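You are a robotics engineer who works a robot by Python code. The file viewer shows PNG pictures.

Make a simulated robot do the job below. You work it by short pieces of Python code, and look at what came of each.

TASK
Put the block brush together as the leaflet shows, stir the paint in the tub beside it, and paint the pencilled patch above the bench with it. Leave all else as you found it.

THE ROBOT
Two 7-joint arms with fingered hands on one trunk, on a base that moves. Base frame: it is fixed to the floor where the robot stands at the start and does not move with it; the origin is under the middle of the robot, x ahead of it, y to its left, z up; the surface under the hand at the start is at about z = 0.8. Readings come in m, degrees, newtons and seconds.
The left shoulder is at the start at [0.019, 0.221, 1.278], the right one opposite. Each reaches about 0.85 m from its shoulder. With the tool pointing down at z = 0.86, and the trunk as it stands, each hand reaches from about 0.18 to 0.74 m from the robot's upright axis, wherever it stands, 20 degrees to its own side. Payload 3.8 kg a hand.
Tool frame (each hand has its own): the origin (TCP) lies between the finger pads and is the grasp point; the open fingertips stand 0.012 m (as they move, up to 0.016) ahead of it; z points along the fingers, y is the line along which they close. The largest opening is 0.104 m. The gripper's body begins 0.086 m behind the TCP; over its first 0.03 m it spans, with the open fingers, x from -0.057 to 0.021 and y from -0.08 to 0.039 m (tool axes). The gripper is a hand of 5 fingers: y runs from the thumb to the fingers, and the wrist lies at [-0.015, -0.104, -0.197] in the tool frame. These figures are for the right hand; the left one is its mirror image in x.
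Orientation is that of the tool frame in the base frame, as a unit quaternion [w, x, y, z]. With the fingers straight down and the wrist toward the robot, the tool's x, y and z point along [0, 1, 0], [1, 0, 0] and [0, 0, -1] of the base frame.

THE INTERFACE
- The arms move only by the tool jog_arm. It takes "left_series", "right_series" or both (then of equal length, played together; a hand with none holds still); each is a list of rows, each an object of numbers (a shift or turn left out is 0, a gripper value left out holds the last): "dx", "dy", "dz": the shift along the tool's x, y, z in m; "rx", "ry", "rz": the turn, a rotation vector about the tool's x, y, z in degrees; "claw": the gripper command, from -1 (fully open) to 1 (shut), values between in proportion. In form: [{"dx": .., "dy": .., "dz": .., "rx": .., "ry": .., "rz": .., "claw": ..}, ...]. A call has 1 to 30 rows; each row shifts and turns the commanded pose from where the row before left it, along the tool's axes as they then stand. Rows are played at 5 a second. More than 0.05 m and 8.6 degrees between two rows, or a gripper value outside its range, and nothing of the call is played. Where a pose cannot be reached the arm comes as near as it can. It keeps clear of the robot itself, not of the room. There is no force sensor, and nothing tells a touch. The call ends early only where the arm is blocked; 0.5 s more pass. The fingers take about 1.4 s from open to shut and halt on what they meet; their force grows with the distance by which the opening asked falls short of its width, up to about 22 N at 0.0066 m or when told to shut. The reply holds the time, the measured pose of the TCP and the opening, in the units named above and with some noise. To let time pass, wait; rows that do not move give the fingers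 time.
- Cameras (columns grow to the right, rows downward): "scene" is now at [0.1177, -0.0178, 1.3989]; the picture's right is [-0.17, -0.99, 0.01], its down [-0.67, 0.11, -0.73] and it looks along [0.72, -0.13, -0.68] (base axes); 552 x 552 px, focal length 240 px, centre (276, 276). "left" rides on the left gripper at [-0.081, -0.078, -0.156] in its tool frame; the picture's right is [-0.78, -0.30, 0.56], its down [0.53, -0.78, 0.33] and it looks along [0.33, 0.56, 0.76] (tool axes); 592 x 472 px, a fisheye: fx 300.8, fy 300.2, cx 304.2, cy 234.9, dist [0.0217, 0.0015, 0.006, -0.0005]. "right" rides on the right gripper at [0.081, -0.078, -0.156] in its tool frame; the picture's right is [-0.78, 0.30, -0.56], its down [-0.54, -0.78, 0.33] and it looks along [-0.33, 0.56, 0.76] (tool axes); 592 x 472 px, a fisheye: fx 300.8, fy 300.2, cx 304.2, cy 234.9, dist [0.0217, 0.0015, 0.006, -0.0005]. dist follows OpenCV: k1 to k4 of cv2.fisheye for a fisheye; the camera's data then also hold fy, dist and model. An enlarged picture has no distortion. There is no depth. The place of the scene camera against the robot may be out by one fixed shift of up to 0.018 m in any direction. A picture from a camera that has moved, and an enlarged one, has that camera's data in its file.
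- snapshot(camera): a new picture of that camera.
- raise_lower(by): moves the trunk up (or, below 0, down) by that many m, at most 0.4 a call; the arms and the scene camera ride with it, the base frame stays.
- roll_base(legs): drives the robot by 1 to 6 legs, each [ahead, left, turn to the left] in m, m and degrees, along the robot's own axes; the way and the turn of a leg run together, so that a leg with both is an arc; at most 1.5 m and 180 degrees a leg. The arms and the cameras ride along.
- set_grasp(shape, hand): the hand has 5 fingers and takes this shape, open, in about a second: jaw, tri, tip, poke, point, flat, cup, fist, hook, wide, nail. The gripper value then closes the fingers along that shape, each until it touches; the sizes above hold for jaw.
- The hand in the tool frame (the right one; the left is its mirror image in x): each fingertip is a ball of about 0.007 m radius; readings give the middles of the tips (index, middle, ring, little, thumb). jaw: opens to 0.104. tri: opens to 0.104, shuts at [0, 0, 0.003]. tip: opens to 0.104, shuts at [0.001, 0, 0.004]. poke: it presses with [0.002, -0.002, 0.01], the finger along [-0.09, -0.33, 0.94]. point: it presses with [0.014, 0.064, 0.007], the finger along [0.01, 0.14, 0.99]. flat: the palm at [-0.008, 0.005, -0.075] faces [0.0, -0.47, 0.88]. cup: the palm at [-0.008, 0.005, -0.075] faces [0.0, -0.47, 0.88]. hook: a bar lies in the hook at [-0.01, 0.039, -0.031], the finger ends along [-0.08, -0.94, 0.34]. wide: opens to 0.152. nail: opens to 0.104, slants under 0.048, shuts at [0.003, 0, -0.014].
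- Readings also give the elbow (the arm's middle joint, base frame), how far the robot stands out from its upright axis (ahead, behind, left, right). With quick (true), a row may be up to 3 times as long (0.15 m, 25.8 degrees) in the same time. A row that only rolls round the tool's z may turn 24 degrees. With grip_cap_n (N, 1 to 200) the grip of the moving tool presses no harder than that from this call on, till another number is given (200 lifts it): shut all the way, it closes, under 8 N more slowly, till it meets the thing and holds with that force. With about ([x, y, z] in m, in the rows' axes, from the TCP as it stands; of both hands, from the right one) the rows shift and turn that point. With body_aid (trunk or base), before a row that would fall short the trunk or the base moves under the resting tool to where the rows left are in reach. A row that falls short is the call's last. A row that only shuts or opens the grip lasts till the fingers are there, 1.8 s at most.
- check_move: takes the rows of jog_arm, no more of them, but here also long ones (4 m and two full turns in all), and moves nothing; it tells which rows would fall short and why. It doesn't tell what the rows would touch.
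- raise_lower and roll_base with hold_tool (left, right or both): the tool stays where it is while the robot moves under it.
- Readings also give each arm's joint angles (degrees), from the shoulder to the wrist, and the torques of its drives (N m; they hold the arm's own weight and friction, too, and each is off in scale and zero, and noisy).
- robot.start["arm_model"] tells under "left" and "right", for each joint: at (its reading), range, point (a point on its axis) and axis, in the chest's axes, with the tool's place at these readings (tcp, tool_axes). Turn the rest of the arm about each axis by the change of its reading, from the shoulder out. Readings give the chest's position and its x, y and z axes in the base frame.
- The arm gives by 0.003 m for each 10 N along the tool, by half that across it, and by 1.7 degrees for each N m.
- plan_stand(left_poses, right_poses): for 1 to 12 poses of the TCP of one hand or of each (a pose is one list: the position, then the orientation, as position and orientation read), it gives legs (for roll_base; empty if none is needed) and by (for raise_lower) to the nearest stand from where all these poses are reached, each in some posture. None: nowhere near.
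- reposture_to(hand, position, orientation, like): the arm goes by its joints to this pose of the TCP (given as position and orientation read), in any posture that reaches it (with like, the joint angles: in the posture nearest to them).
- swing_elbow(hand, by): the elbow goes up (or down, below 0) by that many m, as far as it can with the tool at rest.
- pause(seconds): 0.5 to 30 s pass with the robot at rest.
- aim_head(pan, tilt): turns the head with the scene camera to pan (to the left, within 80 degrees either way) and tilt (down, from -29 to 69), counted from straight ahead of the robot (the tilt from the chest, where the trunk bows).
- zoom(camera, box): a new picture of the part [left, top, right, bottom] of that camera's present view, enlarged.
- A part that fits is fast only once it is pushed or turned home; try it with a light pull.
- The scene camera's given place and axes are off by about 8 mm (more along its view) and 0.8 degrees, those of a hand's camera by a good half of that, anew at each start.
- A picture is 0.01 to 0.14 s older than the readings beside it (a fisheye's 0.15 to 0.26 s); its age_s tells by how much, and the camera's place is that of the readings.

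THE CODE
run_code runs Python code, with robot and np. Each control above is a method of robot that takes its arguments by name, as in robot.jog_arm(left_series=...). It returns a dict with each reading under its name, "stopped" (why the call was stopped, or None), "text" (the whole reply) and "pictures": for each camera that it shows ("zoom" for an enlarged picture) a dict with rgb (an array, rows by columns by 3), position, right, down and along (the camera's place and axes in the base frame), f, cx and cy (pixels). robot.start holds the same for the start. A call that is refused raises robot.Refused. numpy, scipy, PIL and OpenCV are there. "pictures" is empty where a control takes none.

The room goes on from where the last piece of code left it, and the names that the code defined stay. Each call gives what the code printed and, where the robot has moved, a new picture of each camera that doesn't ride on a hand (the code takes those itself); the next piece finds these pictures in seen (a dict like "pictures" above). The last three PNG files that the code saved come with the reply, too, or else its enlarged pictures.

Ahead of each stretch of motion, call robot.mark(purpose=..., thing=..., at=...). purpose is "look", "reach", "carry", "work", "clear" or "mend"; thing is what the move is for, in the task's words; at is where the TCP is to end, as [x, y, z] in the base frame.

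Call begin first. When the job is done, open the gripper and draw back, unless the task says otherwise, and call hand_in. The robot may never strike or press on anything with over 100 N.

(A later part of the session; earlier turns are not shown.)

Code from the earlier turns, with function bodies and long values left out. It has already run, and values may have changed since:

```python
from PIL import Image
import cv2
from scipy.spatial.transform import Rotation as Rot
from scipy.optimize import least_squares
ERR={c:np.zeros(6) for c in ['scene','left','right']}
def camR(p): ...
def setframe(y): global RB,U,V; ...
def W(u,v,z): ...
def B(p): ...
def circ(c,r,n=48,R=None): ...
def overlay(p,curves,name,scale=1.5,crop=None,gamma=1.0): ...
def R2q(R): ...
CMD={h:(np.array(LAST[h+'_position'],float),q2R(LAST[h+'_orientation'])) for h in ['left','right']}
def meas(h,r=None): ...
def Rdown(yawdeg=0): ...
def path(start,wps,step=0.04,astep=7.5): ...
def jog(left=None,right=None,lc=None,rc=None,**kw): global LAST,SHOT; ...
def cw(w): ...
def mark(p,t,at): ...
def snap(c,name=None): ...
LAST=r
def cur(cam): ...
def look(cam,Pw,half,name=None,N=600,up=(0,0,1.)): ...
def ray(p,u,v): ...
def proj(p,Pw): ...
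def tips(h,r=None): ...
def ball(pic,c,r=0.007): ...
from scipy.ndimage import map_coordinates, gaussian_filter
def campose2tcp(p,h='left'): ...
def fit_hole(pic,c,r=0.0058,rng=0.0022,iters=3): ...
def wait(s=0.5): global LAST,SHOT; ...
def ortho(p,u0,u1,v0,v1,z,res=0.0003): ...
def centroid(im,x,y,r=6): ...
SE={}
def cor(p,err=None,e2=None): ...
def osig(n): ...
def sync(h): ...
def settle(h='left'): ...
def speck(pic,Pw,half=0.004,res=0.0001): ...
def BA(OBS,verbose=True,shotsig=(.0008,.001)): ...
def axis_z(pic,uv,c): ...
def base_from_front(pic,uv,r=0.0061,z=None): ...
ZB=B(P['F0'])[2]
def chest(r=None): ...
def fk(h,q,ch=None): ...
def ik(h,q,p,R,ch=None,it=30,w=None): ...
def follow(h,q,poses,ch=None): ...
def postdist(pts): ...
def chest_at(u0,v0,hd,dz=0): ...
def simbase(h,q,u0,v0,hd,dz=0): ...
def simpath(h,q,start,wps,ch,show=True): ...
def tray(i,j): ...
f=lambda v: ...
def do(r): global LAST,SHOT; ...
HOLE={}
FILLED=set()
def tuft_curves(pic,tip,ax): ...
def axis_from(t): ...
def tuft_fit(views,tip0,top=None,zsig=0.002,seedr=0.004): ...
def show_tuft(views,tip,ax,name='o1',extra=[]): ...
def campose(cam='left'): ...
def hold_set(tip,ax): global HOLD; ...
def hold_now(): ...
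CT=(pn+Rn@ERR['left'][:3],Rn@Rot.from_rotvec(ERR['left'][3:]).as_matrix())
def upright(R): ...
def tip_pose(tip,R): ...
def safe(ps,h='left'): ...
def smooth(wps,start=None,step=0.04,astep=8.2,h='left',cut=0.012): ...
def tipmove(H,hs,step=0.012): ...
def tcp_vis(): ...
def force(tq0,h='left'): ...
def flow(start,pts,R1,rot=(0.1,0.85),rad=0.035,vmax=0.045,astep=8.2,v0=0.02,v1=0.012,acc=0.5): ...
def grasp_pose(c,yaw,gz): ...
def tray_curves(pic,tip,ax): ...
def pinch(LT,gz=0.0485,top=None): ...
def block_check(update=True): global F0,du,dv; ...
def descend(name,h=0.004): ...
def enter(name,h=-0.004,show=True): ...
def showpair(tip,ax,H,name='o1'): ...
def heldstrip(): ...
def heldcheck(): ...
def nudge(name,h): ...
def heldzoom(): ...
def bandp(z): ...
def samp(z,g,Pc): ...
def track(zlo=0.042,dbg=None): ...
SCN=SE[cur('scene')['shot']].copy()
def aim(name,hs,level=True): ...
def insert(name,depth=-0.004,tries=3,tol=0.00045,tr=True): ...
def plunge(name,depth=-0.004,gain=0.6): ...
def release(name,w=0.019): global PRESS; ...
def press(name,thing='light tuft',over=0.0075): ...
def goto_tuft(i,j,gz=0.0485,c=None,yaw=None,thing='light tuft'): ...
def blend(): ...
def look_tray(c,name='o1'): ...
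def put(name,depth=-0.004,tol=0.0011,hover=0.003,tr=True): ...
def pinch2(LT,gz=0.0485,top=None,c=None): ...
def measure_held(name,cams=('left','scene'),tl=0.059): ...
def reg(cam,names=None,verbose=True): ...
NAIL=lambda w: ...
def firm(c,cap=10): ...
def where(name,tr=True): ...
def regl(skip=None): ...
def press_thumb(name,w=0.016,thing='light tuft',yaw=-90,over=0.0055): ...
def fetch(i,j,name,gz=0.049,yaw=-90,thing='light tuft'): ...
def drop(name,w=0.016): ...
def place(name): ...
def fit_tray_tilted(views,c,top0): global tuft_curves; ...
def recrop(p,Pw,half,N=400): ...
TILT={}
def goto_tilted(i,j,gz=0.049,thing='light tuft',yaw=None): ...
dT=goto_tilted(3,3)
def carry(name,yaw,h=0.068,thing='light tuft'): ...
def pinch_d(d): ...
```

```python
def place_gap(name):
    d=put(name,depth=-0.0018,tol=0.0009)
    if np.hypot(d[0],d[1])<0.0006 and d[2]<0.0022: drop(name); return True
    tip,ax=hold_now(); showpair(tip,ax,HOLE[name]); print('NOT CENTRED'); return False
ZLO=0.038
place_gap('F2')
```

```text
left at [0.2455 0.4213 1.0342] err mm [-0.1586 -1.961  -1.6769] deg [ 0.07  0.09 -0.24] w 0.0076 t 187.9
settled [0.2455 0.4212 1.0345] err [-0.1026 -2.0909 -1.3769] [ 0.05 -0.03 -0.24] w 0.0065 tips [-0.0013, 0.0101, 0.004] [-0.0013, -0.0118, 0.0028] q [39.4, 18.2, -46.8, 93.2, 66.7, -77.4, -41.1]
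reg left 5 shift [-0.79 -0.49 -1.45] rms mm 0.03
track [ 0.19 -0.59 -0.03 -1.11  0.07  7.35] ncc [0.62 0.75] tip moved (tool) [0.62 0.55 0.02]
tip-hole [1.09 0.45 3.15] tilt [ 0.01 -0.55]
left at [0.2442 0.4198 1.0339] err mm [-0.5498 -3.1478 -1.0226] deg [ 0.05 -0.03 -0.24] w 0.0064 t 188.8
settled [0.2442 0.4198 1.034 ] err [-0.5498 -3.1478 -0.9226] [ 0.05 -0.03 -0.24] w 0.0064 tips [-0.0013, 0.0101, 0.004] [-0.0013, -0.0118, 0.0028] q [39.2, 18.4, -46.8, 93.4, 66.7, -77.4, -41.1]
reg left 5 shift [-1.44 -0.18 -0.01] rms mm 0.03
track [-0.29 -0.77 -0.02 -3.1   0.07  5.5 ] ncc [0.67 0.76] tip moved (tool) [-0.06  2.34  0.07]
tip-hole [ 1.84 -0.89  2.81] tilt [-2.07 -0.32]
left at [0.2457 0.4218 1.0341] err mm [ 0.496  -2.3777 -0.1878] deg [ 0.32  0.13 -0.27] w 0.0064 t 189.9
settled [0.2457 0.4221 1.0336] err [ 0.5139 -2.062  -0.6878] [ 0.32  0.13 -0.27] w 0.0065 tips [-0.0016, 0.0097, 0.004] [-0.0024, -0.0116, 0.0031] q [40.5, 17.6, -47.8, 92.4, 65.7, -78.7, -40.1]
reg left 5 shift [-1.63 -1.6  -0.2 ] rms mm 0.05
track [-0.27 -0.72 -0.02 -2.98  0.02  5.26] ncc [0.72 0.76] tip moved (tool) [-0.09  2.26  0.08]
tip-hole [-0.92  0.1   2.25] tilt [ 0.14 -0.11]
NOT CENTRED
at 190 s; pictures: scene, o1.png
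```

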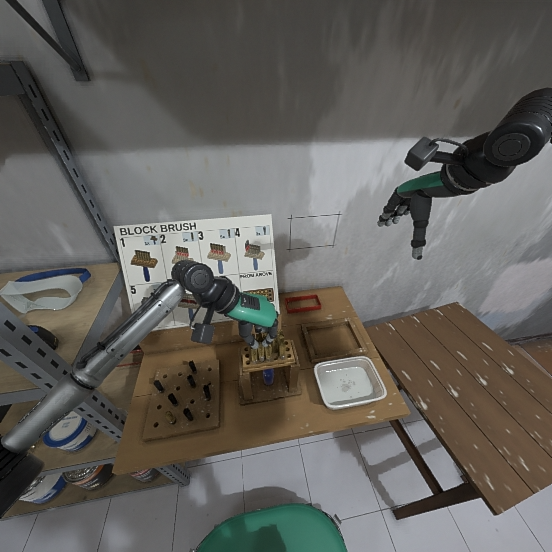

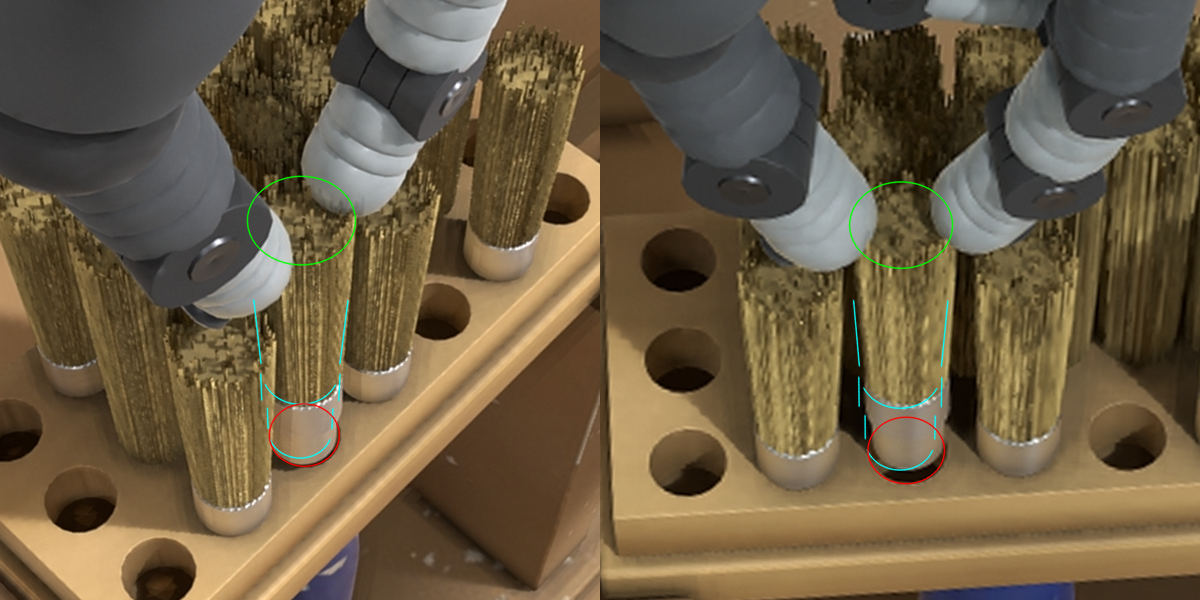

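```python
def direct(name,cams=('left','scene'),show='o2'):
    H=HOLE[name]
    for c_ in cams: reg(c_,[n for n in HOLE if n not in FILLED and n!=name],verbose=False)
    tip0,ax0=hold_now(); views=[look(c_,tip0+[0,0,0.02],0.028,N=480) for c_ in cams]
    tip,ax,sc_=tuft_fit(views,tip0,tip0+ax0*0.055,zsig=0.0004,seedr=0.002); o,Rc=campose()
    HOLD.update(tip_c=Rc.T@(tip-o),ax_c=Rc.T@ax); HOLD['ref']=dict(z=heldzoom(),tip_c=HOLD['tip_c'].copy(),ax_c=HOLD['ax_c'].copy())
    d=B(tip-H); print('direct: score %.0f'%sc_,'tip-hole',(d*1e3).round(2),'tilt',np.degrees(B(ax)[:2]).round(2),'change',(B(tip-tip0)*1e3).round(2))
    if show: show_tuft(views,tip,ax,show,extra=[(circ(H,0.0057),(255,0,0))])
    return d
d=direct('F2')
if np.hypot(d[0],d[1])<0.0009:
    plunge('F2',-0.0018,0.7); d=where('F2')
    if np.hypot(d[0],d[1])<0.0007: drop('F2')
    else: tip,ax=hold_now(); showpair(tip,ax,HOLE['F2'])
```

```text
direct: score 148 tip-hole [-1.09 -1.23  1.62] tilt [0.9  1.83] change [-0.21 -1.43 -0.46]
at 190 s; pictures: o2.png
```

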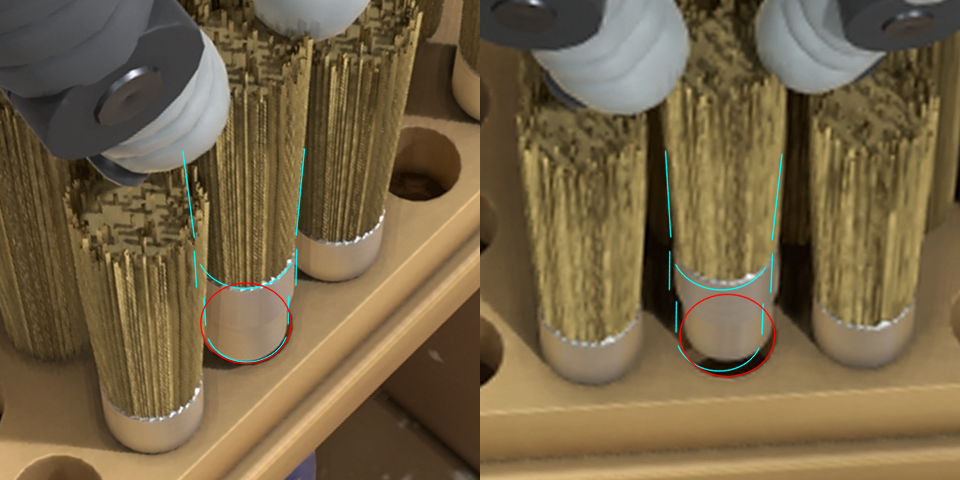

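```python
H=HOLE['F2']; o,Rc=campose(); HOLD.update(tip_c=Rc.T@(H+W(0.0001,0,0.0023)-o),ax_c=Rc.T@np.array([-0.01*U[0],-0.01*U[1],1.])); HOLD['ref']=dict(z=heldzoom(),tip_c=HOLD['tip_c'].copy(),ax_c=HOLD['ax_c'].copy())
plunge('F2',-0.0018,0.0); d=where('F2'); reg('scene',[n for n in HOLE if n not in FILLED and n!='F2'])
def peek(name,fn='o1'):
    H=HOLE[name]; views=[look(c_,H+[0,0,0.008],0.018,N=480) for c_ in ('left','scene')]
    Image.fromarray(np.concatenate([overlay(v,[(circ(H,0.0057)[::3][k][None],(255,0,0)) for k in range(0,16,2)],None,scale=1) for v in views],1)).save(fn+'.png')
peek('F2')
```

```text
left at [0.2445 0.422  1.03  ] err mm [-0.693  -2.1201 -0.1878] deg [ 0.3   0.02 -0.27] w 0.0068 t 191.3
settled [0.2445 0.4221 1.03  ] err [-0.656  -2.0271 -0.1878] [ 0.32  0.13 -0.27] w 0.0068 tips [-0.0016, 0.0097, 0.004] [-0.0024, -0.0116, 0.0031] q [40.3, 17.7, -47.9, 92.2, 65.6, -78.4, -40.4]
reg left 4 shift [-1.61 -0.32 -0.18] rms mm 0.06
track [ 0.2   0.3   0.06 -0.32  0.08 -4.73] ncc [0.85 0.85] tip moved (tool) [0.33 0.61 0.06]
tip-hole [ 0.7   0.2  -0.35] tilt [-0.88 -0.16]
reg scene 7 shift [ 1.67 -1.62 -0.83] rms mm 0.03
at 192 s; pictures: scene, o1.png
```

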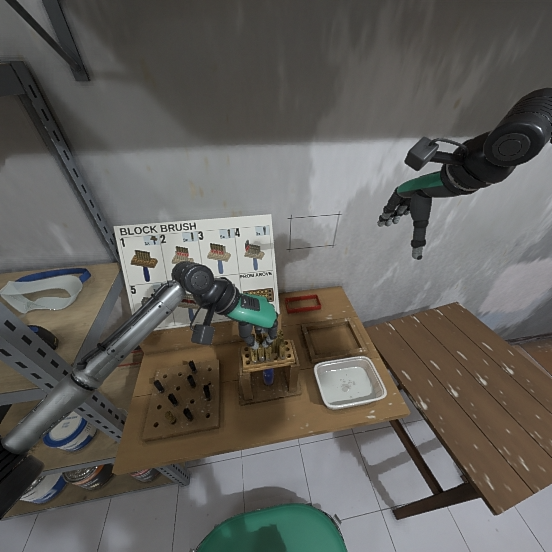

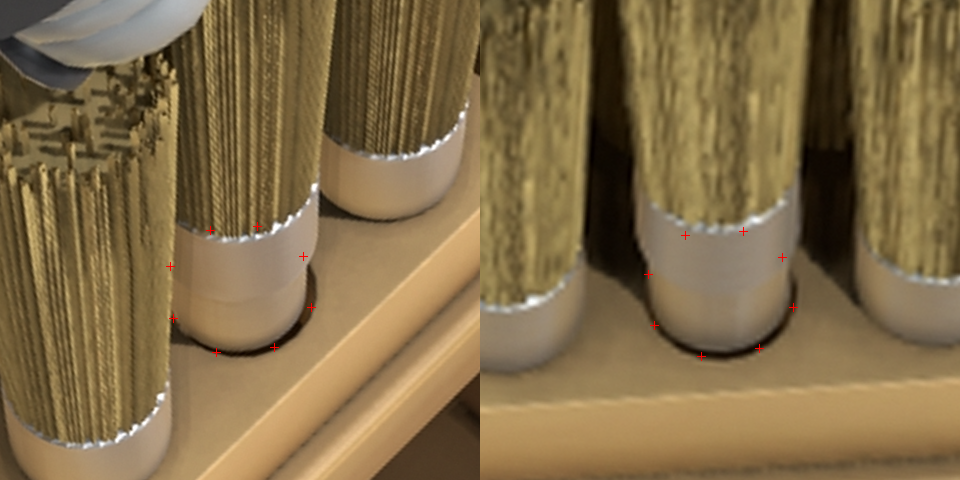

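```python
drop('F2')
```

```text
left at [0.2446 0.4222 1.0297] err mm [-0.6191 -1.9342 -0.4878] deg [ 0.32  0.13 -0.27] w 0.0193 t 193.2
settled [0.2445 0.4222 1.0296] err [-0.712  -1.8973 -0.5878] [ 0.32  0.13 -0.27] w 0.0205 tips [-0.0002, 0.0145, 0.0029] [-0.0019, -0.0168, 0.003] q [40.3, 17.7, -47.9, 92.2, 65.6, -78.4, -40.4]
reg left 5 shift [-1.44 -0.26 -0.23] rms mm 0.06
at 194 s; pictures: scene, o1.png
```

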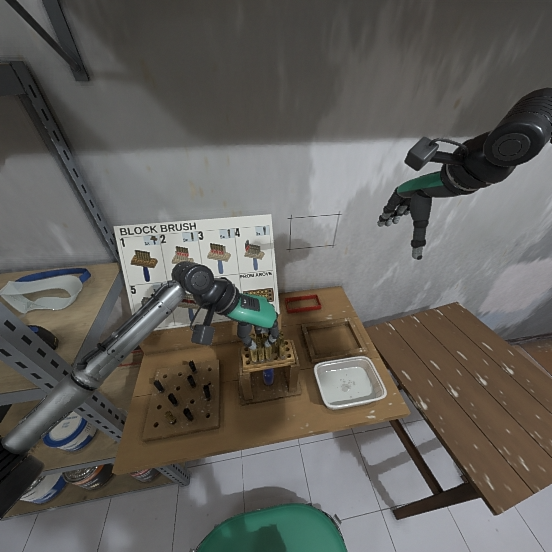

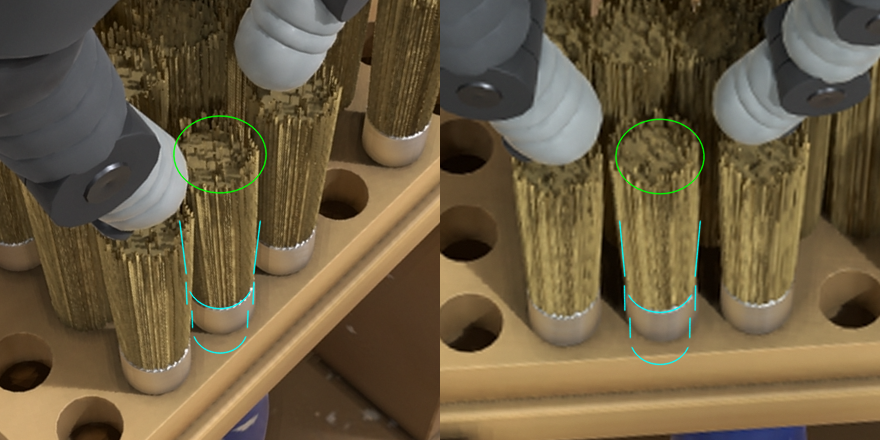

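```python
def fetch(i,j,name,gz=0.049,yaw=-90,thing='light tuft',cap=10):
    LT=goto_tuft(i,j,gz=gz,thing=thing)
    if pinch2(LT,gz) and firm(tray(i,j),cap):
        carry(name,yaw,thing=thing); return measure_held(name,tl=gz+0.0105)
press_thumb('F2')
fetch(3,1,'F4',gz=0.0502,cap=9)
```

```text
left at [0.2638 0.42   1.0311] err mm [ 0.7362 -2.88    4.7371] deg [ 0.39  0.26 -0.22] w 0.0168 t 195.5
PRESS F [ 2.5  1.6 -8.6] nail [ 2.   0.7 48. ]
post 0.165 ikerr 0.0000 [-10.  38. -25. 113.   9. -53.  33.]
left at [0.0084 0.3726 0.8725] err mm [-1.3819 -1.0573 -0.2991] deg [-0.02  0.26 -0.37] w 0.0236 t 198.8
settled [0.0085 0.3726 0.8728] err [-1.252  -1.0013  0.0009] [-0.02  0.26 -0.37] w 0.0236 tips [-0.0001, 0.0186, 0.0035] [0.0003, -0.0202, 0.003] q [-11.0, 37.6, -24.6, 114.1, 8.9, -53.3, 32.1]
rim vs grid [1.0189 1.1356] tilt [-1.0918  0.097 ] score 62 axis in tool [-1.8603 -0.2876] tcp z 50.33596134821616
corr [ 1.0785  0.3475 -0.136 ]
left at [0.0102 0.3736 0.8725] err mm [-0.6612 -0.3985 -0.1631] deg [-0.02  0.26 -0.37] w 0.0105 t 200.5
gap 0.024300000000000002 [-0.0005  0.0114  0.0036] [ 0.0002 -0.0129  0.0033]
left at [0.0103 0.3735 0.8726] err mm [-0.5682 -0.4355 -0.0631] deg [-0.02  0.26 -0.37] w 0.0099 t 201.3
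gap 0.024300000000000002
post 0.160 ikerr 0.0000 [ 45.  12. -45.  93.  66. -83. -34.]
left at [0.2764 0.4199 1.0955] err mm [-0.6645 -2.8739 -1.5349] deg [ 0.09  0.2  -0.13] w 0.0103 t 205.0
settled [0.2783 0.4197 1.095 ] err [ 1.2858 -3.1115 -2.0349] [ 0.09  0.2  -0.13] w 0.0103 tips [-0.001, 0.0099, 0.0035] [0.0002, -0.0129, 0.0033] q [44.6, 12.4, -45.4, 94.3, 65.1, -83.6, -34.0]
reg left 5 shift [-1.71 -1.45 -1.34] rms mm 0.04
reg scene 7 shift [ 1.6  -1.61 -0.76] rms mm 0.03
held: tip in tool [-0.121   2.2427 60.9905] tilt [-0.6679 -2.6314]
score 155 tip-hole [ 4.635  -0.7246 64.5707] tilt [-4.7679 -0.8952]
at 206 s; pictures: scene, o1.png, o2.png
```

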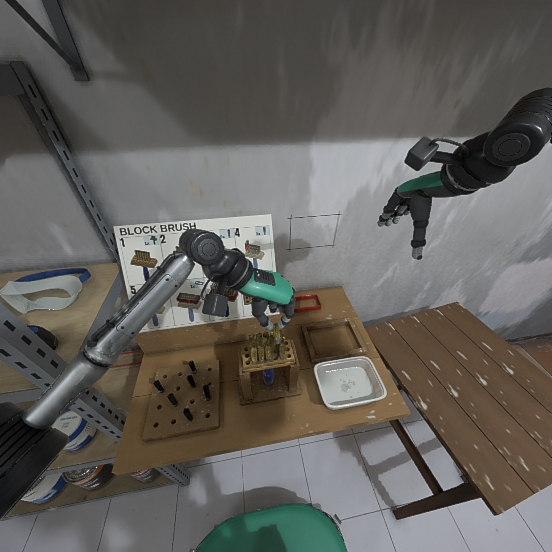

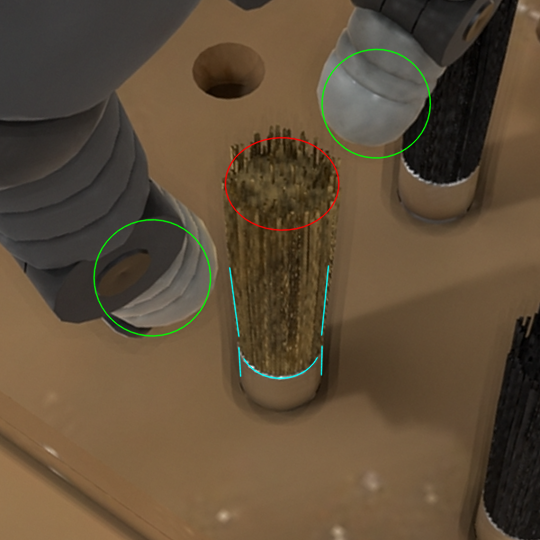

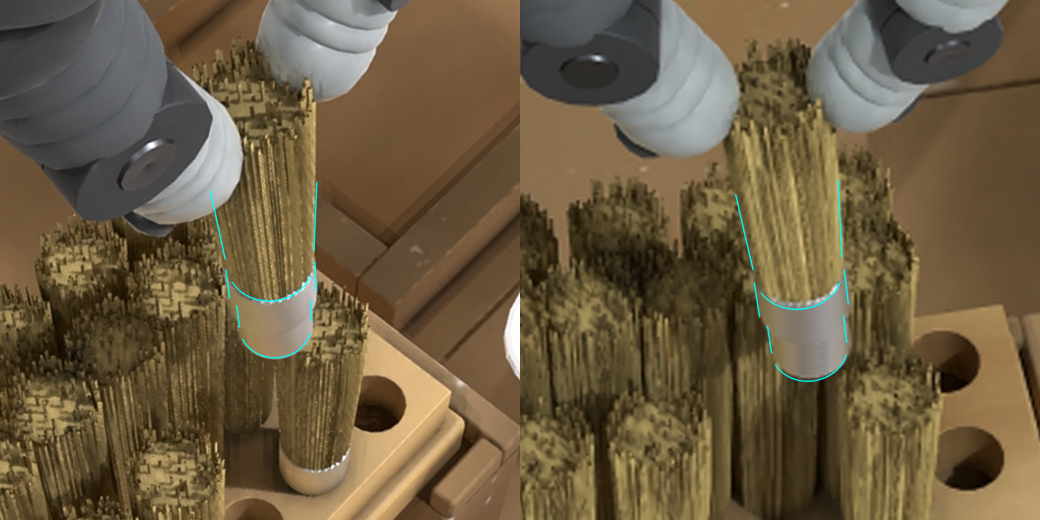

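```python
aim('F4',[0.063,0.040,0.016,0.003]); d=where('F4'); reg('scene',[n for n in HOLE if n not in FILLED and n!='F4'])
def peek(name,fn='o1',model=True):
    H=HOLE[name]; views=[look(c_,H+[0,0,0.010],0.018,N=480) for c_ in ('left','scene')]; tip,ax=hold_now()
    Image.fromarray(np.concatenate([overlay(v,[(circ(H,0.0057)[::3][k][None],(255,0,0)) for k in range(0,16,2)]+([x for x,k in tuft_curves(v,tip,ax)] if model else []),None,scale=1) for v in views],1)).save(fn+'.png')
peek('F4')
```

```text
left at [0.2784 0.4228 1.0336] err mm [ 0.896  -1.6878 -2.0237] deg [ 0.24  0.12 -0.15] w 0.0103 t 206.8
settled [0.2781 0.4225 1.0335] err [ 0.6922 -1.9296 -2.1237] [ 0.33 -0.01 -0.04] w 0.0103 tips [-0.001, 0.0099, 0.0035] [0.0002, -0.0129, 0.0033] q [44.3, 12.4, -51.8, 87.7, 63.1, -78.9, -36.4]
reg left 4 shift [-1.65 -0.   -0.29] rms mm 0.02
track [ 0.03  0.05 -0.01 -0.   -0.05  0.07] ncc [0.9  0.92] tip moved (tool) [-0.02  0.05 -0.01]
tip-hole [-0.32  1.91  3.23] tilt [-0.07  0.05]
reg scene 5 shift [ 1.49 -1.68 -0.73] rms mm 0.03
at 207 s; pictures: scene, o1.png
```

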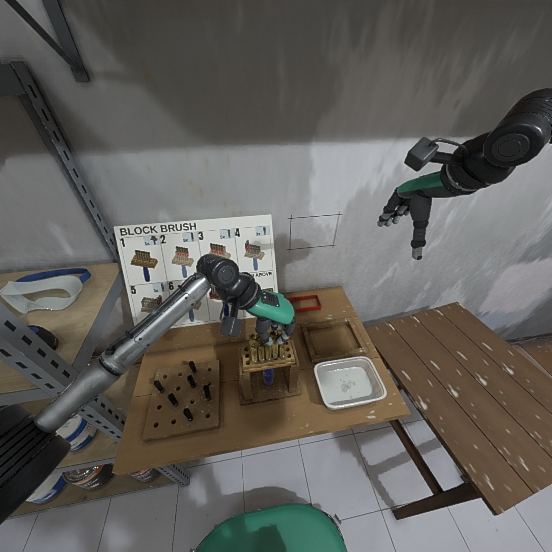

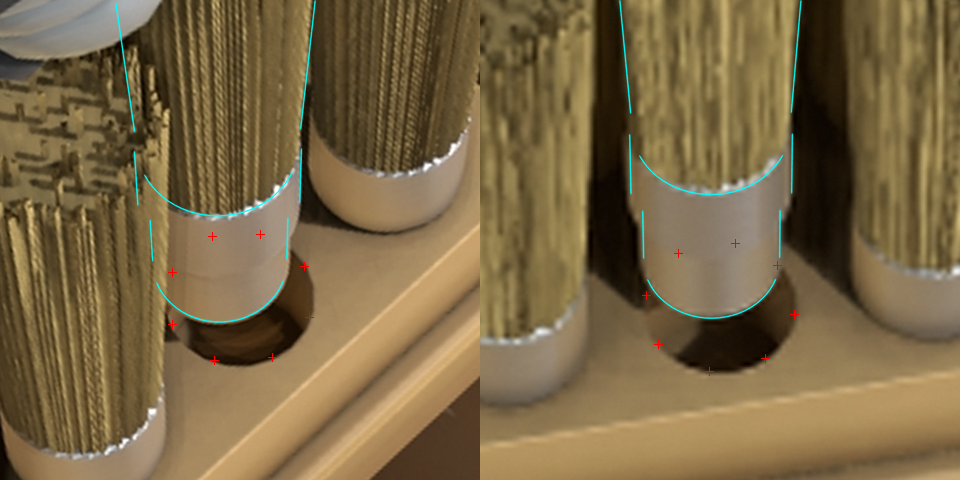

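```python
def shift(name,h,gain=0.8):
    tip,ax=hold_now(); p,R=CMD['left']; dd=HOLE[name]-tip
    jog(left=[(p+np.r_[dd[:2]*gain,dd[2]+h],R)]); settle(); return where(name)
d=shift('F4',0.0016,0.85)
if np.hypot(d[0],d[1])<0.0009:
    plunge('F4',-0.0008,0.6); d=where('F4')
reg('scene',[n for n in HOLE if n not in FILLED and n!='F4']); peek('F4')
```

```text
left at [0.2775 0.4207 1.0322] err mm [-0.1923 -2.1127 -1.7936] deg [ 0.33 -0.01 -0.04] w 0.0103 t 208.0
settled [0.2774 0.4207 1.0321] err [-0.3222 -2.1687 -1.8936] [ 0.33 -0.01 -0.04] w 0.0103 tips [-0.001, 0.0099, 0.0035] [0.0002, -0.0129, 0.0033] q [44.1, 12.5, -51.9, 88.1, 62.9, -78.8, -36.2]
reg left 4 shift [-2.06 -0.93 -0.61] rms mm 0.02
track [ 0.03  0.06  0.   -0.01 -0.03  0.07] ncc [0.9  0.92] tip moved (tool) [-0.    0.06  0.  ]
tip-hole [-0.07 -0.    2.08] tilt [-0.03  0.08]
left at [0.2788 0.4215 1.0297] err mm [ 1.0447 -1.3319 -1.4098] deg [ 0.2  -0.1  -0.04] w 0.0104 t 209.1
settled [0.2788 0.4214 1.0296] err [ 1.0077 -1.4248 -1.5098] [ 0.2  -0.1  -0.04] w 0.0103 tips [-0.001, 0.0099, 0.0035] [0.0002, -0.0129, 0.0033] q [44.0, 12.5, -52.0, 87.8, 62.9, -78.6, -36.5]
reg left 4 shift [-1.94 -0.95 -0.76] rms mm 0.02
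track [ 0.06 -0.04  0.03 -0.33  0.1   0.1 ] ncc [0.89 0.89] tip moved (tool) [0.16 0.29 0.02]
tip-hole [0.59 0.45 0.39] tilt [-0.47 -0.11]
reg scene 5 shift [ 1.64 -1.7  -0.73] rms mm 0.04
at 210 s; pictures: scene, o1.png
```

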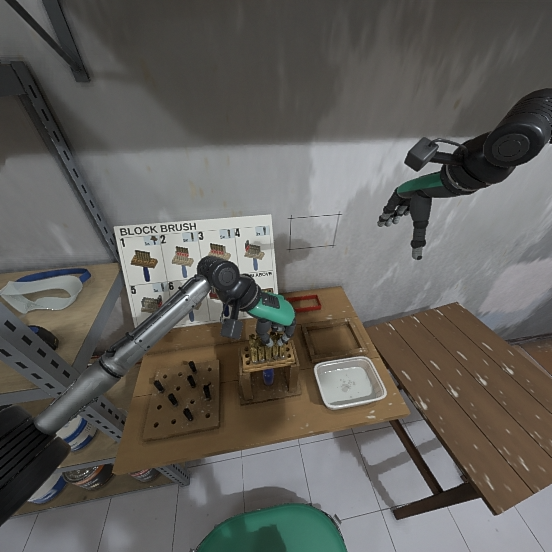

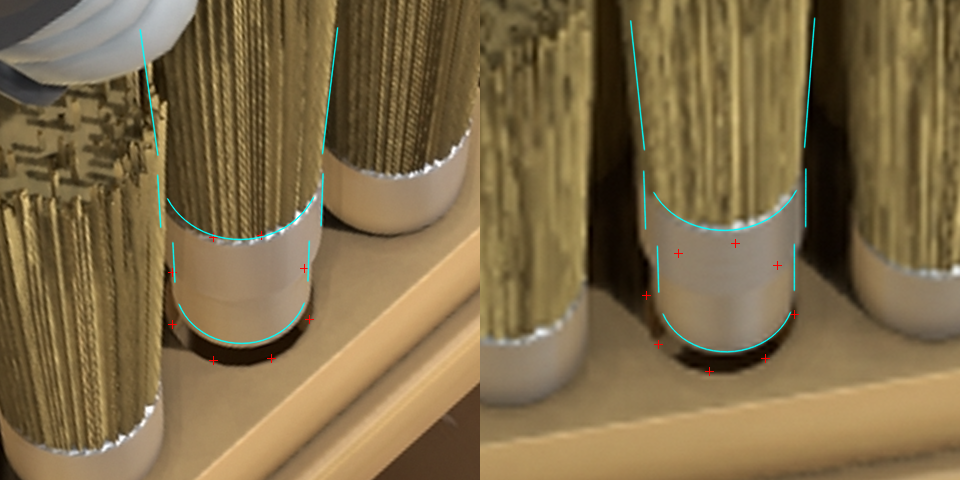

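```python
p,R=CMD['left']; jog(left=[(p+W(-0.0003,-0.0004,-0.001),R)]); settle(); d=where('F4')
reg('scene',[n for n in HOLE if n not in FILLED and n!='F4']); peek('F4','o2')
if np.hypot(d[0]-0.0002,d[1])<0.0005: drop('F4')
```

```text
left at [0.2788 0.4212 1.0296] err mm [ 1.3267 -1.2476 -0.5098] deg [ 0.2  -0.1  -0.04] w 0.0104 t 209.9
settled [0.2788 0.421  1.0296] err [ 1.3457 -1.4704 -0.5098] [ 0.31 -0.12 -0.04] w 0.0104 tips [-0.001, 0.0099, 0.0035] [0.0002, -0.0129, 0.0033] q [43.9, 12.5, -52.0, 88.1, 62.8, -78.5, -36.4]
reg left 4 shift [-1.9  -0.93 -0.71] rms mm 0.02
track [ 0.05 -0.05  0.02 -0.33  0.11  0.08] ncc [0.9  0.88] tip moved (tool) [0.16 0.28 0.01]
tip-hole [0.6  0.22 0.37] tilt [-0.51 -0.16]
reg scene 5 shift [ 1.58 -1.63 -0.78] rms mm 0.03
left at [0.2777 0.4202 1.0294] err mm [ 0.1958 -2.1969 -0.7098] deg [ 0.2  -0.1  -0.04] w 0.0178 t 211.8
settled [0.277  0.4201 1.0284] err [-0.5095 -2.3468 -1.7098] [ 0.36  0.1  -0.04] w 0.0144 tips [-0.0007, 0.0109, 0.0028] [0.0004, -0.0148, 0.0035] q [43.8, 12.6, -52.0, 88.1, 62.8, -78.6, -36.4]
reg left 4 shift [-1.05 -0.35 -0.3 ] rms mm 0.02
at 212 s; pictures: scene, o2.png, o1.png
```

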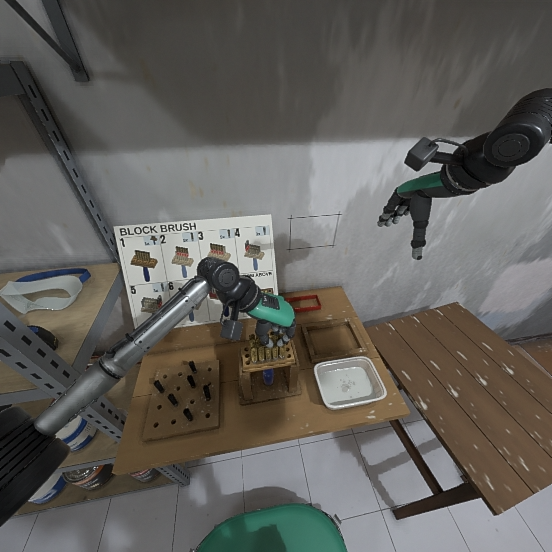

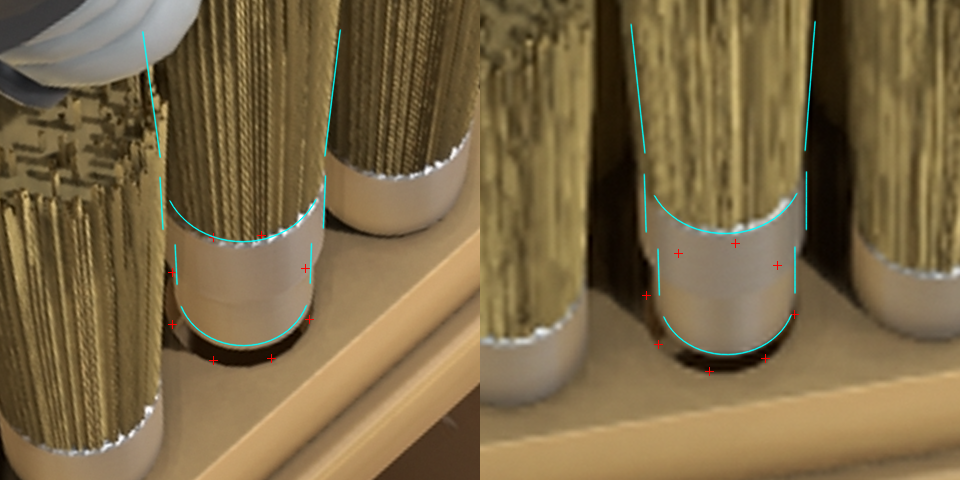

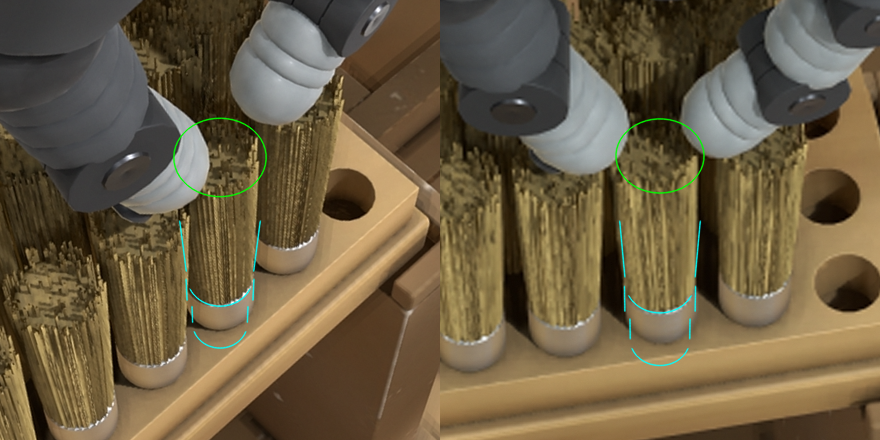

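```python
FILLED.add('F4'); block_check()
def blk(a,b,z=0):  # block coordinates in m from the centre of the hole grid
    eu=HOLE['F6']-HOLE['F0']; eu/=np.linalg.norm(eu); ev=np.cross([0,0,1.],eu)
    return (HOLE['M0']+HOLE['M7'])/2+np.multiply.outer(a,eu)+np.multiply.outer(b,ev)+np.multiply.outer(np.asarray(z)+0*np.asarray(a),[0,0,1.])
def bortho(p,z=0,res=0.0002,A=0.075,Bv=0.045):
    aa,bb=np.meshgrid(np.arange(-A,A,res),np.arange(Bv,-Bv,-res)); uv=proj(cor(p),blk(aa.ravel(),bb.ravel(),z)).astype(np.float32)
    return cv2.remap(p['rgb'],uv[:,0].reshape(aa.shape),uv[:,1].reshape(aa.shape),cv2.INTER_CUBIC)
vs=reg('scene',[n for n in HOLE if n not in FILLED]); vl=regl()
ims=[bortho(v) for v in (vs,vl)]
for im in ims:
    for a in (-0.06,0.06): cv2.line(im,(int((a+0.075)/0.0002),0),(int((a+0.075)/0.0002),20),(0,255,255),1)
Image.fromarray(np.concatenate(ims,0)).save('o1.png')
for v,nm in((vs,'scene'),(vl,'left')):
    g=gaussian_filter(np.log(bortho(v,res=0.0001).astype(float).mean(2)+10),1.5)
    ax_=np.arange(-0.075,0.075,0.0001); by=np.arange(0.045,-0.045,-0.0001)
    pr=np.gradient(g[:,(np.abs(ax_)<0.05)].mean(1)); k=(by<-0.025)&(by>-0.033); print(nm,'front',by[k][np.abs(pr[k]).argmax()],np.abs(pr[k]).max())
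    pr=np.gradient(g[(by>-0.026)&(by<-0.005)].mean(0))
    for lo,hi in((-0.0625,-0.057),(0.057,0.0625)):
        k=(ax_>lo)&(ax_<hi); print(ax_[k][np.abs(pr[k]).argmax()],np.abs(pr[k]).max())
```

```text
block shift [-0.018  -0.0998  0.    ] yaw -0.004764623261193089 res 0.08589567208593801 5
reg scene 5 shift [ 1.71 -1.62 -0.82] rms mm 0.03
reg left 4 shift [-1.07 -0.39 -0.37] rms mm 0.02
scene front -0.026400000000002047 0.03349248150184403
-0.060599999999999585 0.17788081537221068
0.06110000000000389 0.15769185074856207
left front -0.031900000000002204 0.04064159824947966
-0.060599999999999585 0.24090723391334912
0.06060000000000389 0.07944309222356516
at 212 s; pictures: o1.png
```

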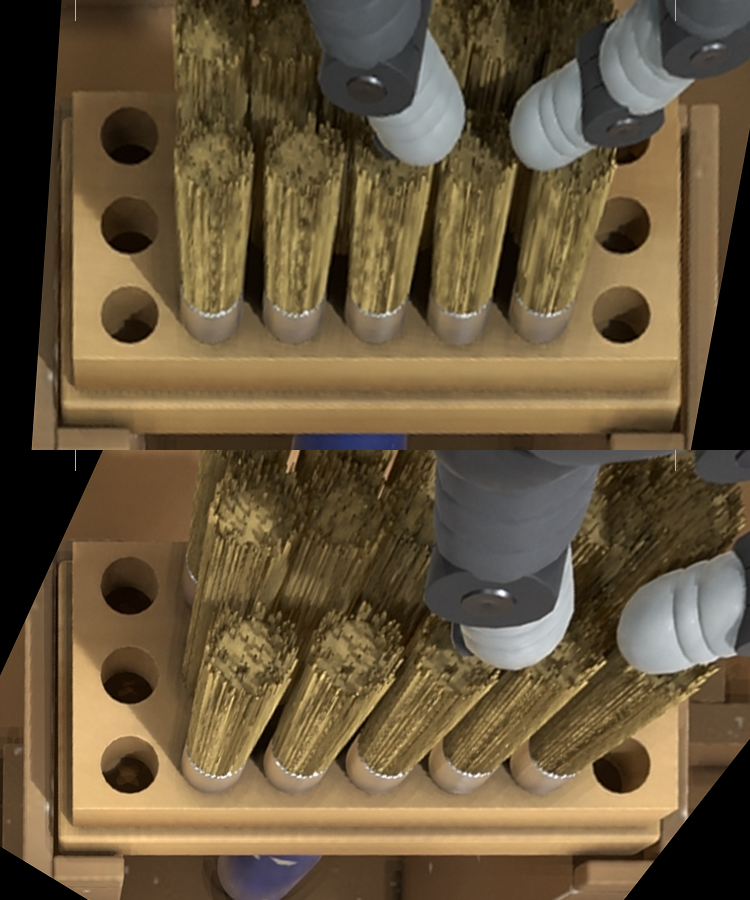

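```python
HA,HB=0.0606,0.0266; HELD=False
def visible(o,Pw):
    cyl=[(HOLE[n],0.0078,0.054) for n in FILLED]+[(blk(-0.033+0.0132*k,0),0.008,0.061) for k in range(6)]
    D=o-Pw; D/=np.linalg.norm(D,axis=1)[:,None]; vis=np.ones(len(Pw),bool)
    segs=[(c,c+[0,0,h],r) for c,r,h in cyl]
    if HELD: tip,ax=hold_now(); segs.append((tip,tip+ax*0.02,0.0062)); segs.append((tip+ax*0.02,tip+ax*0.063,0.0078))
    ts=np.arange(0.0,0.11,0.0008); Q=Pw[:,None]+ts[None,:,None]*D[:,None]
    for a,b,r in segs:
        L=np.linalg.norm(b-a); e=(b-a)/L; s=(Q-a)@e; rad=np.linalg.norm(Q-a-s[...,None]*e,axis=2)
        rr=r if r<0.007 or L<0.05 else 0.0063+(r-0.0063)*np.clip(s/L,0,1)
        vis&=~((s>-1e-4)&(s<L)&(rad<rr)).any(1)
    p,R=meas('left'); ft=np.array(LAST['left_fingertips'])
    for a,b,r in [(ft[0],ft[0]+[0,0.025,-0.04],0.012),(ft[4],ft[4]+[-0.003,-0.022,-0.045],0.014),(np.array([0,-0.045,-0.06]),np.array([0.01,-0.03,-0.12]),0.028)]:
        for k in np.linspace(0,1,6):
            c=p+R@(a+(b-a)*k); vis&=np.linalg.norm(np.cross(c-Pw,D),axis=1)>r
    return vis
def reg(cam,names=None,verbose=True,dbg=None):
    s=cur(cam); SE[s['shot']]=np.zeros(6) if cam!='scene' else SCN.copy()
    v=look(cam,blk(0,0),0.075,N=840); q=cor(v); eu=blk(1.,0)-blk(0,0); ev=blk(0,1.)-blk(0,0)
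    Ps=[];Ns=[];sg=[]
    for n in HOLE:
        if n in FILLED: continue
        th=np.linspace(0,2*np.pi,36,endpoint=False); d=np.stack([np.cos(th),np.sin(th),0*th],1); Ps.append(HOLE[n]+0.00572*d); Ns.append(d); sg+=[1]*36
    a=np.arange(-0.057,0.0571,0.002); b=np.arange(-0.024,0.0241,0.0015)
    for s_ in(-1,1): Ps+=[blk(a,0*a+s_*HB),blk(0*b+s_*HA,b)]; Ns+=[np.tile(s_*ev,(len(a),1)),np.tile(s_*eu,(len(b),1))]; sg+=[0]*(len(a)+len(b))
    Ps=np.vstack(Ps);Ns=np.vstack(Ns);sg=np.array(sg); k=visible(q['position'],Ps); uv=proj(q,Ps); k&=(uv>20).all(1)&(uv<820).all(1)
    k&=map_coordinates(gaussian_filter((v['rgb'].sum(2)==0).astype(float),8),[uv[:,1],uv[:,0]],order=1,mode='nearest')<0.01
    Ps,Ns,sg=Ps[k],Ns[k],sg[k]
    lg=np.log(v['rgb'].astype(float).mean(2)+25); g=gaussian_filter(lg,1.0); g2=gaussian_filter(lg,2.0)
    def at(im,q,Q): uv=proj(q,Q); return map_coordinates(im,[uv[:,1],uv[:,0]],order=1,mode='nearest')
    def sc(o):
        d=at(g2,q,Ps+o+Ns*0.0006)-at(g2,q,Ps+o-Ns*0.0006); return np.tanh(np.where(sg>0,d/0.25,-d/0.12)).sum()
    rg=5 if cam!='scene' else 1.4
    o=max((W(x,y,0) for x in np.arange(-rg,rg+.1,0.7)*1e-3 for y in np.arange(-rg,rg+.1,0.7)*1e-3),key=sc)
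    x0=SE[s['shot']].copy(); SE[s['shot']]=x0+np.r_[-camR(v).T@o,0,0,0]
    for rng in (0.0009,0.0005):
        q=cor(v); ts=np.linspace(-rng,rng,25); val=at(g,q,(Ps[:,None]+ts[None,:,None]*Ns[:,None]).reshape(-1,3)).reshape(len(Ps),-1)
        gr=np.gradient(val,ts*1e3,axis=1); gr=np.where(sg[:,None]>0,gr,-gr); j=gr.argmax(1); ok=(j>0)&(j<24)&(gr.max(1)>0.08)
        obs=proj(q,Ps+ts[j][:,None]*Ns)[ok]; Rc=camR(v); dirs=np.array([Rc.T@ray(v,*u)[1] for u in obs]); wt=np.clip(gr.max(1)[ok]/0.4,0.3,1)
        def f(x):
            e=ERR[cam]+x*1e-3; o_=v['position']+Rc@e[:3]; d=dirs@(Rc@Rot.from_rotvec(e[3:]).as_matrix()).T
            Q=o_+d*((Ps[ok][:,2]-o_[2])/d[:,2])[:,None]
            return np.concatenate([((Q-Ps[ok])*Ns[ok]).sum(1)*wt/0.00015,(x[:3]-x0[:3]*1e3)/(1.2 if cam!='scene' else .5),(x[3:]-x0[3:]*1e3)/(1.2 if cam!='scene' else .5)])
        r=least_squares(f,SE[s['shot']]*1e3,loss='cauchy'); SE[s['shot']]=r.x*1e-3
    if verbose: print('reg',cam,'pts',int(ok.sum()),'holes',int((sg[ok]>0).sum()),'shift',B(camR(v)@r.x[:3]).round(2),'inl %.2f'%np.mean(np.abs(r.fun[:-6])<1))
    if dbg: overlay(v,[(x[None],(0,255,255) if abs(e_)<1 else (255,0,0)) for x,e_ in zip(Ps[ok][::3],r.fun[:-6][::3])],dbg,scale=1)
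    return v
SCN=SE[cur('scene')['shot']].copy()
a_=tcp_vis(); reg('left',dbg='o1'); print(B(tcp_vis()-a_)*1e3); reg('scene');
```

```text
reg left pts 216 holes 133 shift [-1.19 -0.39 -0.42] inl 0.90
[-0.0102 -0.0403 -0.0178]
reg scene pts 261 holes 173 shift [ 1.78 -1.73 -0.75] inl 0.77
at 212 s; pictures: o1.png
```

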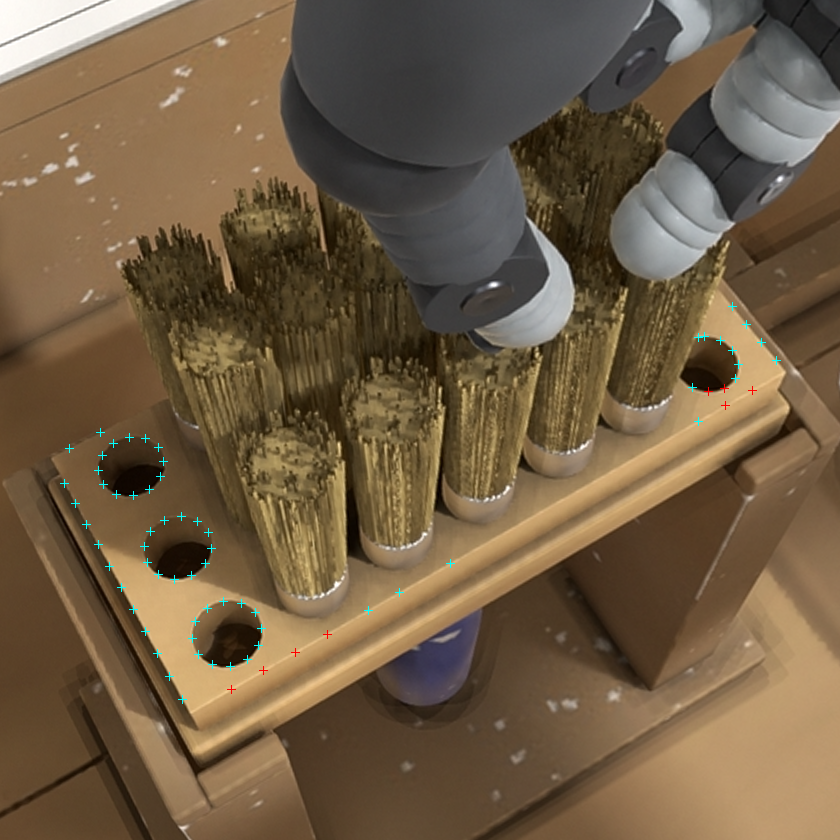

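```python
HB=0.0264
press_thumb('F4')
def fetch(i,j,name,gz=0.049,yaw=-90,thing='dark tuft',cap=9):
    global HELD
    HELD=False
    if (i,j) in TILT: ok=pinch_d(goto_tilted(i,j,gz,thing))
    else: ok=pinch2(goto_tuft(i,j,gz=gz,thing=thing),gz)
    if ok and firm(None,cap):
        carry(name,yaw,thing=thing)
        tip=np.array([-0.001,-0.002,gz+0.0105]); HOLD.update(tip_c=CT[1].T@(tip-CT[0]),ax_c=CT[1].T@np.array([0,0.03,-1.])); HELD=True
        return measure_held(name,tl=gz+0.0105)
fetch(1,0,'M0',yaw=-26)
```

```text
left at [0.2958 0.4199 1.0315] err mm [ 0.0785 -3.2666  5.1371] deg [ 0.22 -0.06 -0.46] w 0.0162 t 214.0
PRESS F [  4.    1.3 -10.3] nail [ 0.7 -0.1 49.4]
post 0.131 ikerr 0.0000 [  4.  33. -27.  99.   7. -58.  43.]
left at [-0.0323  0.4582  0.872 ] err mm [-0.3418  1.1096  0.4009] deg [ 0.18  0.14 -0.2 ] w 0.019 t 217.7
settled [-0.0324  0.458   0.8724] err [-0.4157  0.9238  0.8009] [ 0.25  0.05 -0.2 ] w 0.019 tips [0.0004, 0.0186, 0.0052] [-0.0002, -0.0198, 0.0037] q [3.5, 33.3, -26.4, 99.6, 6.6, -57.9, 43.0]
rim vs grid [0.4986 1.2034] tilt [ 0.2512 -0.217 ] score 69 axis in tool [-1.1756 -1.4122] tcp z 49.16309535095298
corr [ 0.3519 -0.3894 -0.1631]
left at [-0.0324  0.458   0.8724] err mm [-0.4157  0.9238  0.8009] deg [ 0.25  0.05 -0.2 ] w 0.0081 t 219.4
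gap 0.025300000000000003 [-0.001   0.0122  0.0038] [ 0.     -0.0131  0.0037]
left at [-0.0324  0.4581  0.8724] err mm [-0.3787  1.0167  0.8009] deg [ 0.25  0.05 -0.2 ] w 0.0078 t 220.1
gap 0.025300000000000003
post 0.131 ikerr 0.0000 [ 32.  18. -43. 116.  21. -89.  27.]
left at [0.2101 0.4371 1.0961] err mm [-0.1251 -2.0616 -0.9349] deg [ 0.21  0.09 -0.23] w 0.0077 t 223.2
settled [0.2102 0.4372 1.096 ] err [-0.0881 -1.9687 -1.0349] [ 0.21  0.09 -0.23] w 0.0077 tips [-0.001, 0.0122, 0.0038] [0.0005, -0.0119, 0.0026] q [31.8, 17.7, -43.2, 116.9, 20.4, -88.9, 27.2]
reg left pts 204 holes 104 shift [-15.89  -6.4   -7.96] inl 0.70
reg scene pts 231 holes 134 shift [-3.03 -0.27 -1.63] inl 0.75
held: tip in tool [-1.1966 -3.1537 58.7213] tilt [-0.0418  2.2987]
score 131 tip-hole [-4.9784  0.0492 64.3758] tilt [-2.5702 -1.8779]
at 224 s; pictures: scene, o1.png, o2.png
```

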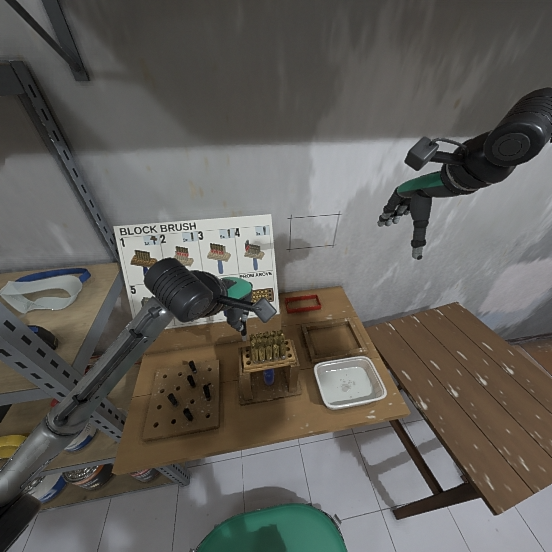

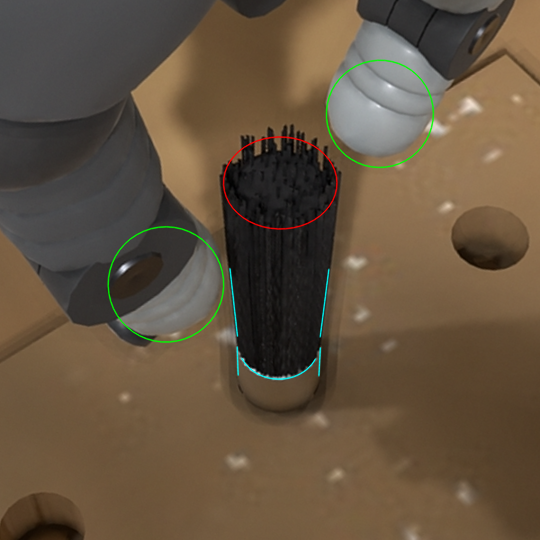

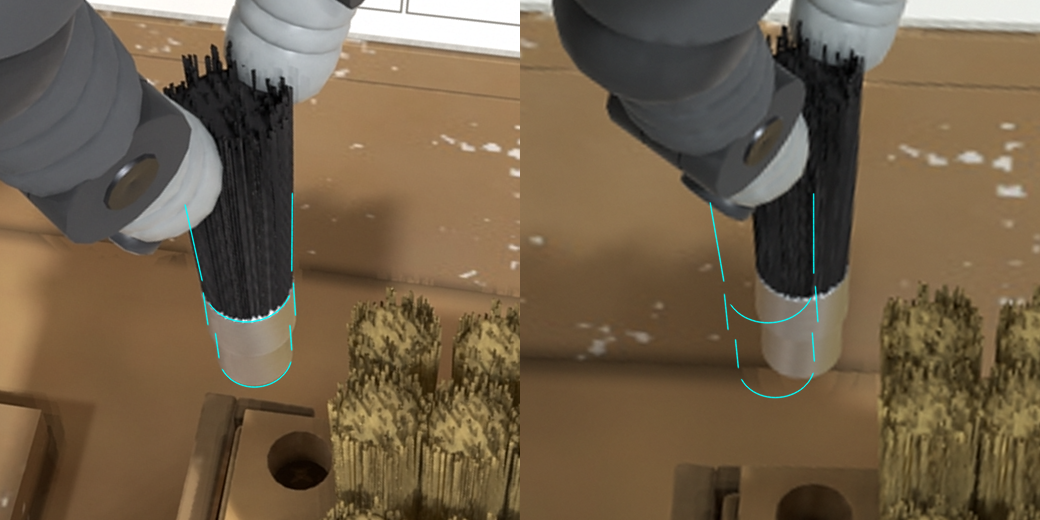

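```python
SE[cur('scene')['shot']]=SCN.copy(); SE[cur('left')['shot']]=np.zeros(6)
rect=blk(np.array([-HA,HA,HA,-HA,-HA]),np.array([-HB,-HB,HB,HB,-HB]))
views=[look(c_,blk(0,0,-0.01),0.09,N=640) for c_ in ('left','scene')]
Image.fromarray(np.concatenate([overlay(v,[rect]+[circ(HOLE[n],0.0057) for n in HOLE if n not in FILLED],None,scale=1) for v in views],1)).save('o1.png')
```

```text
at 224 s; pictures: o1.png
```

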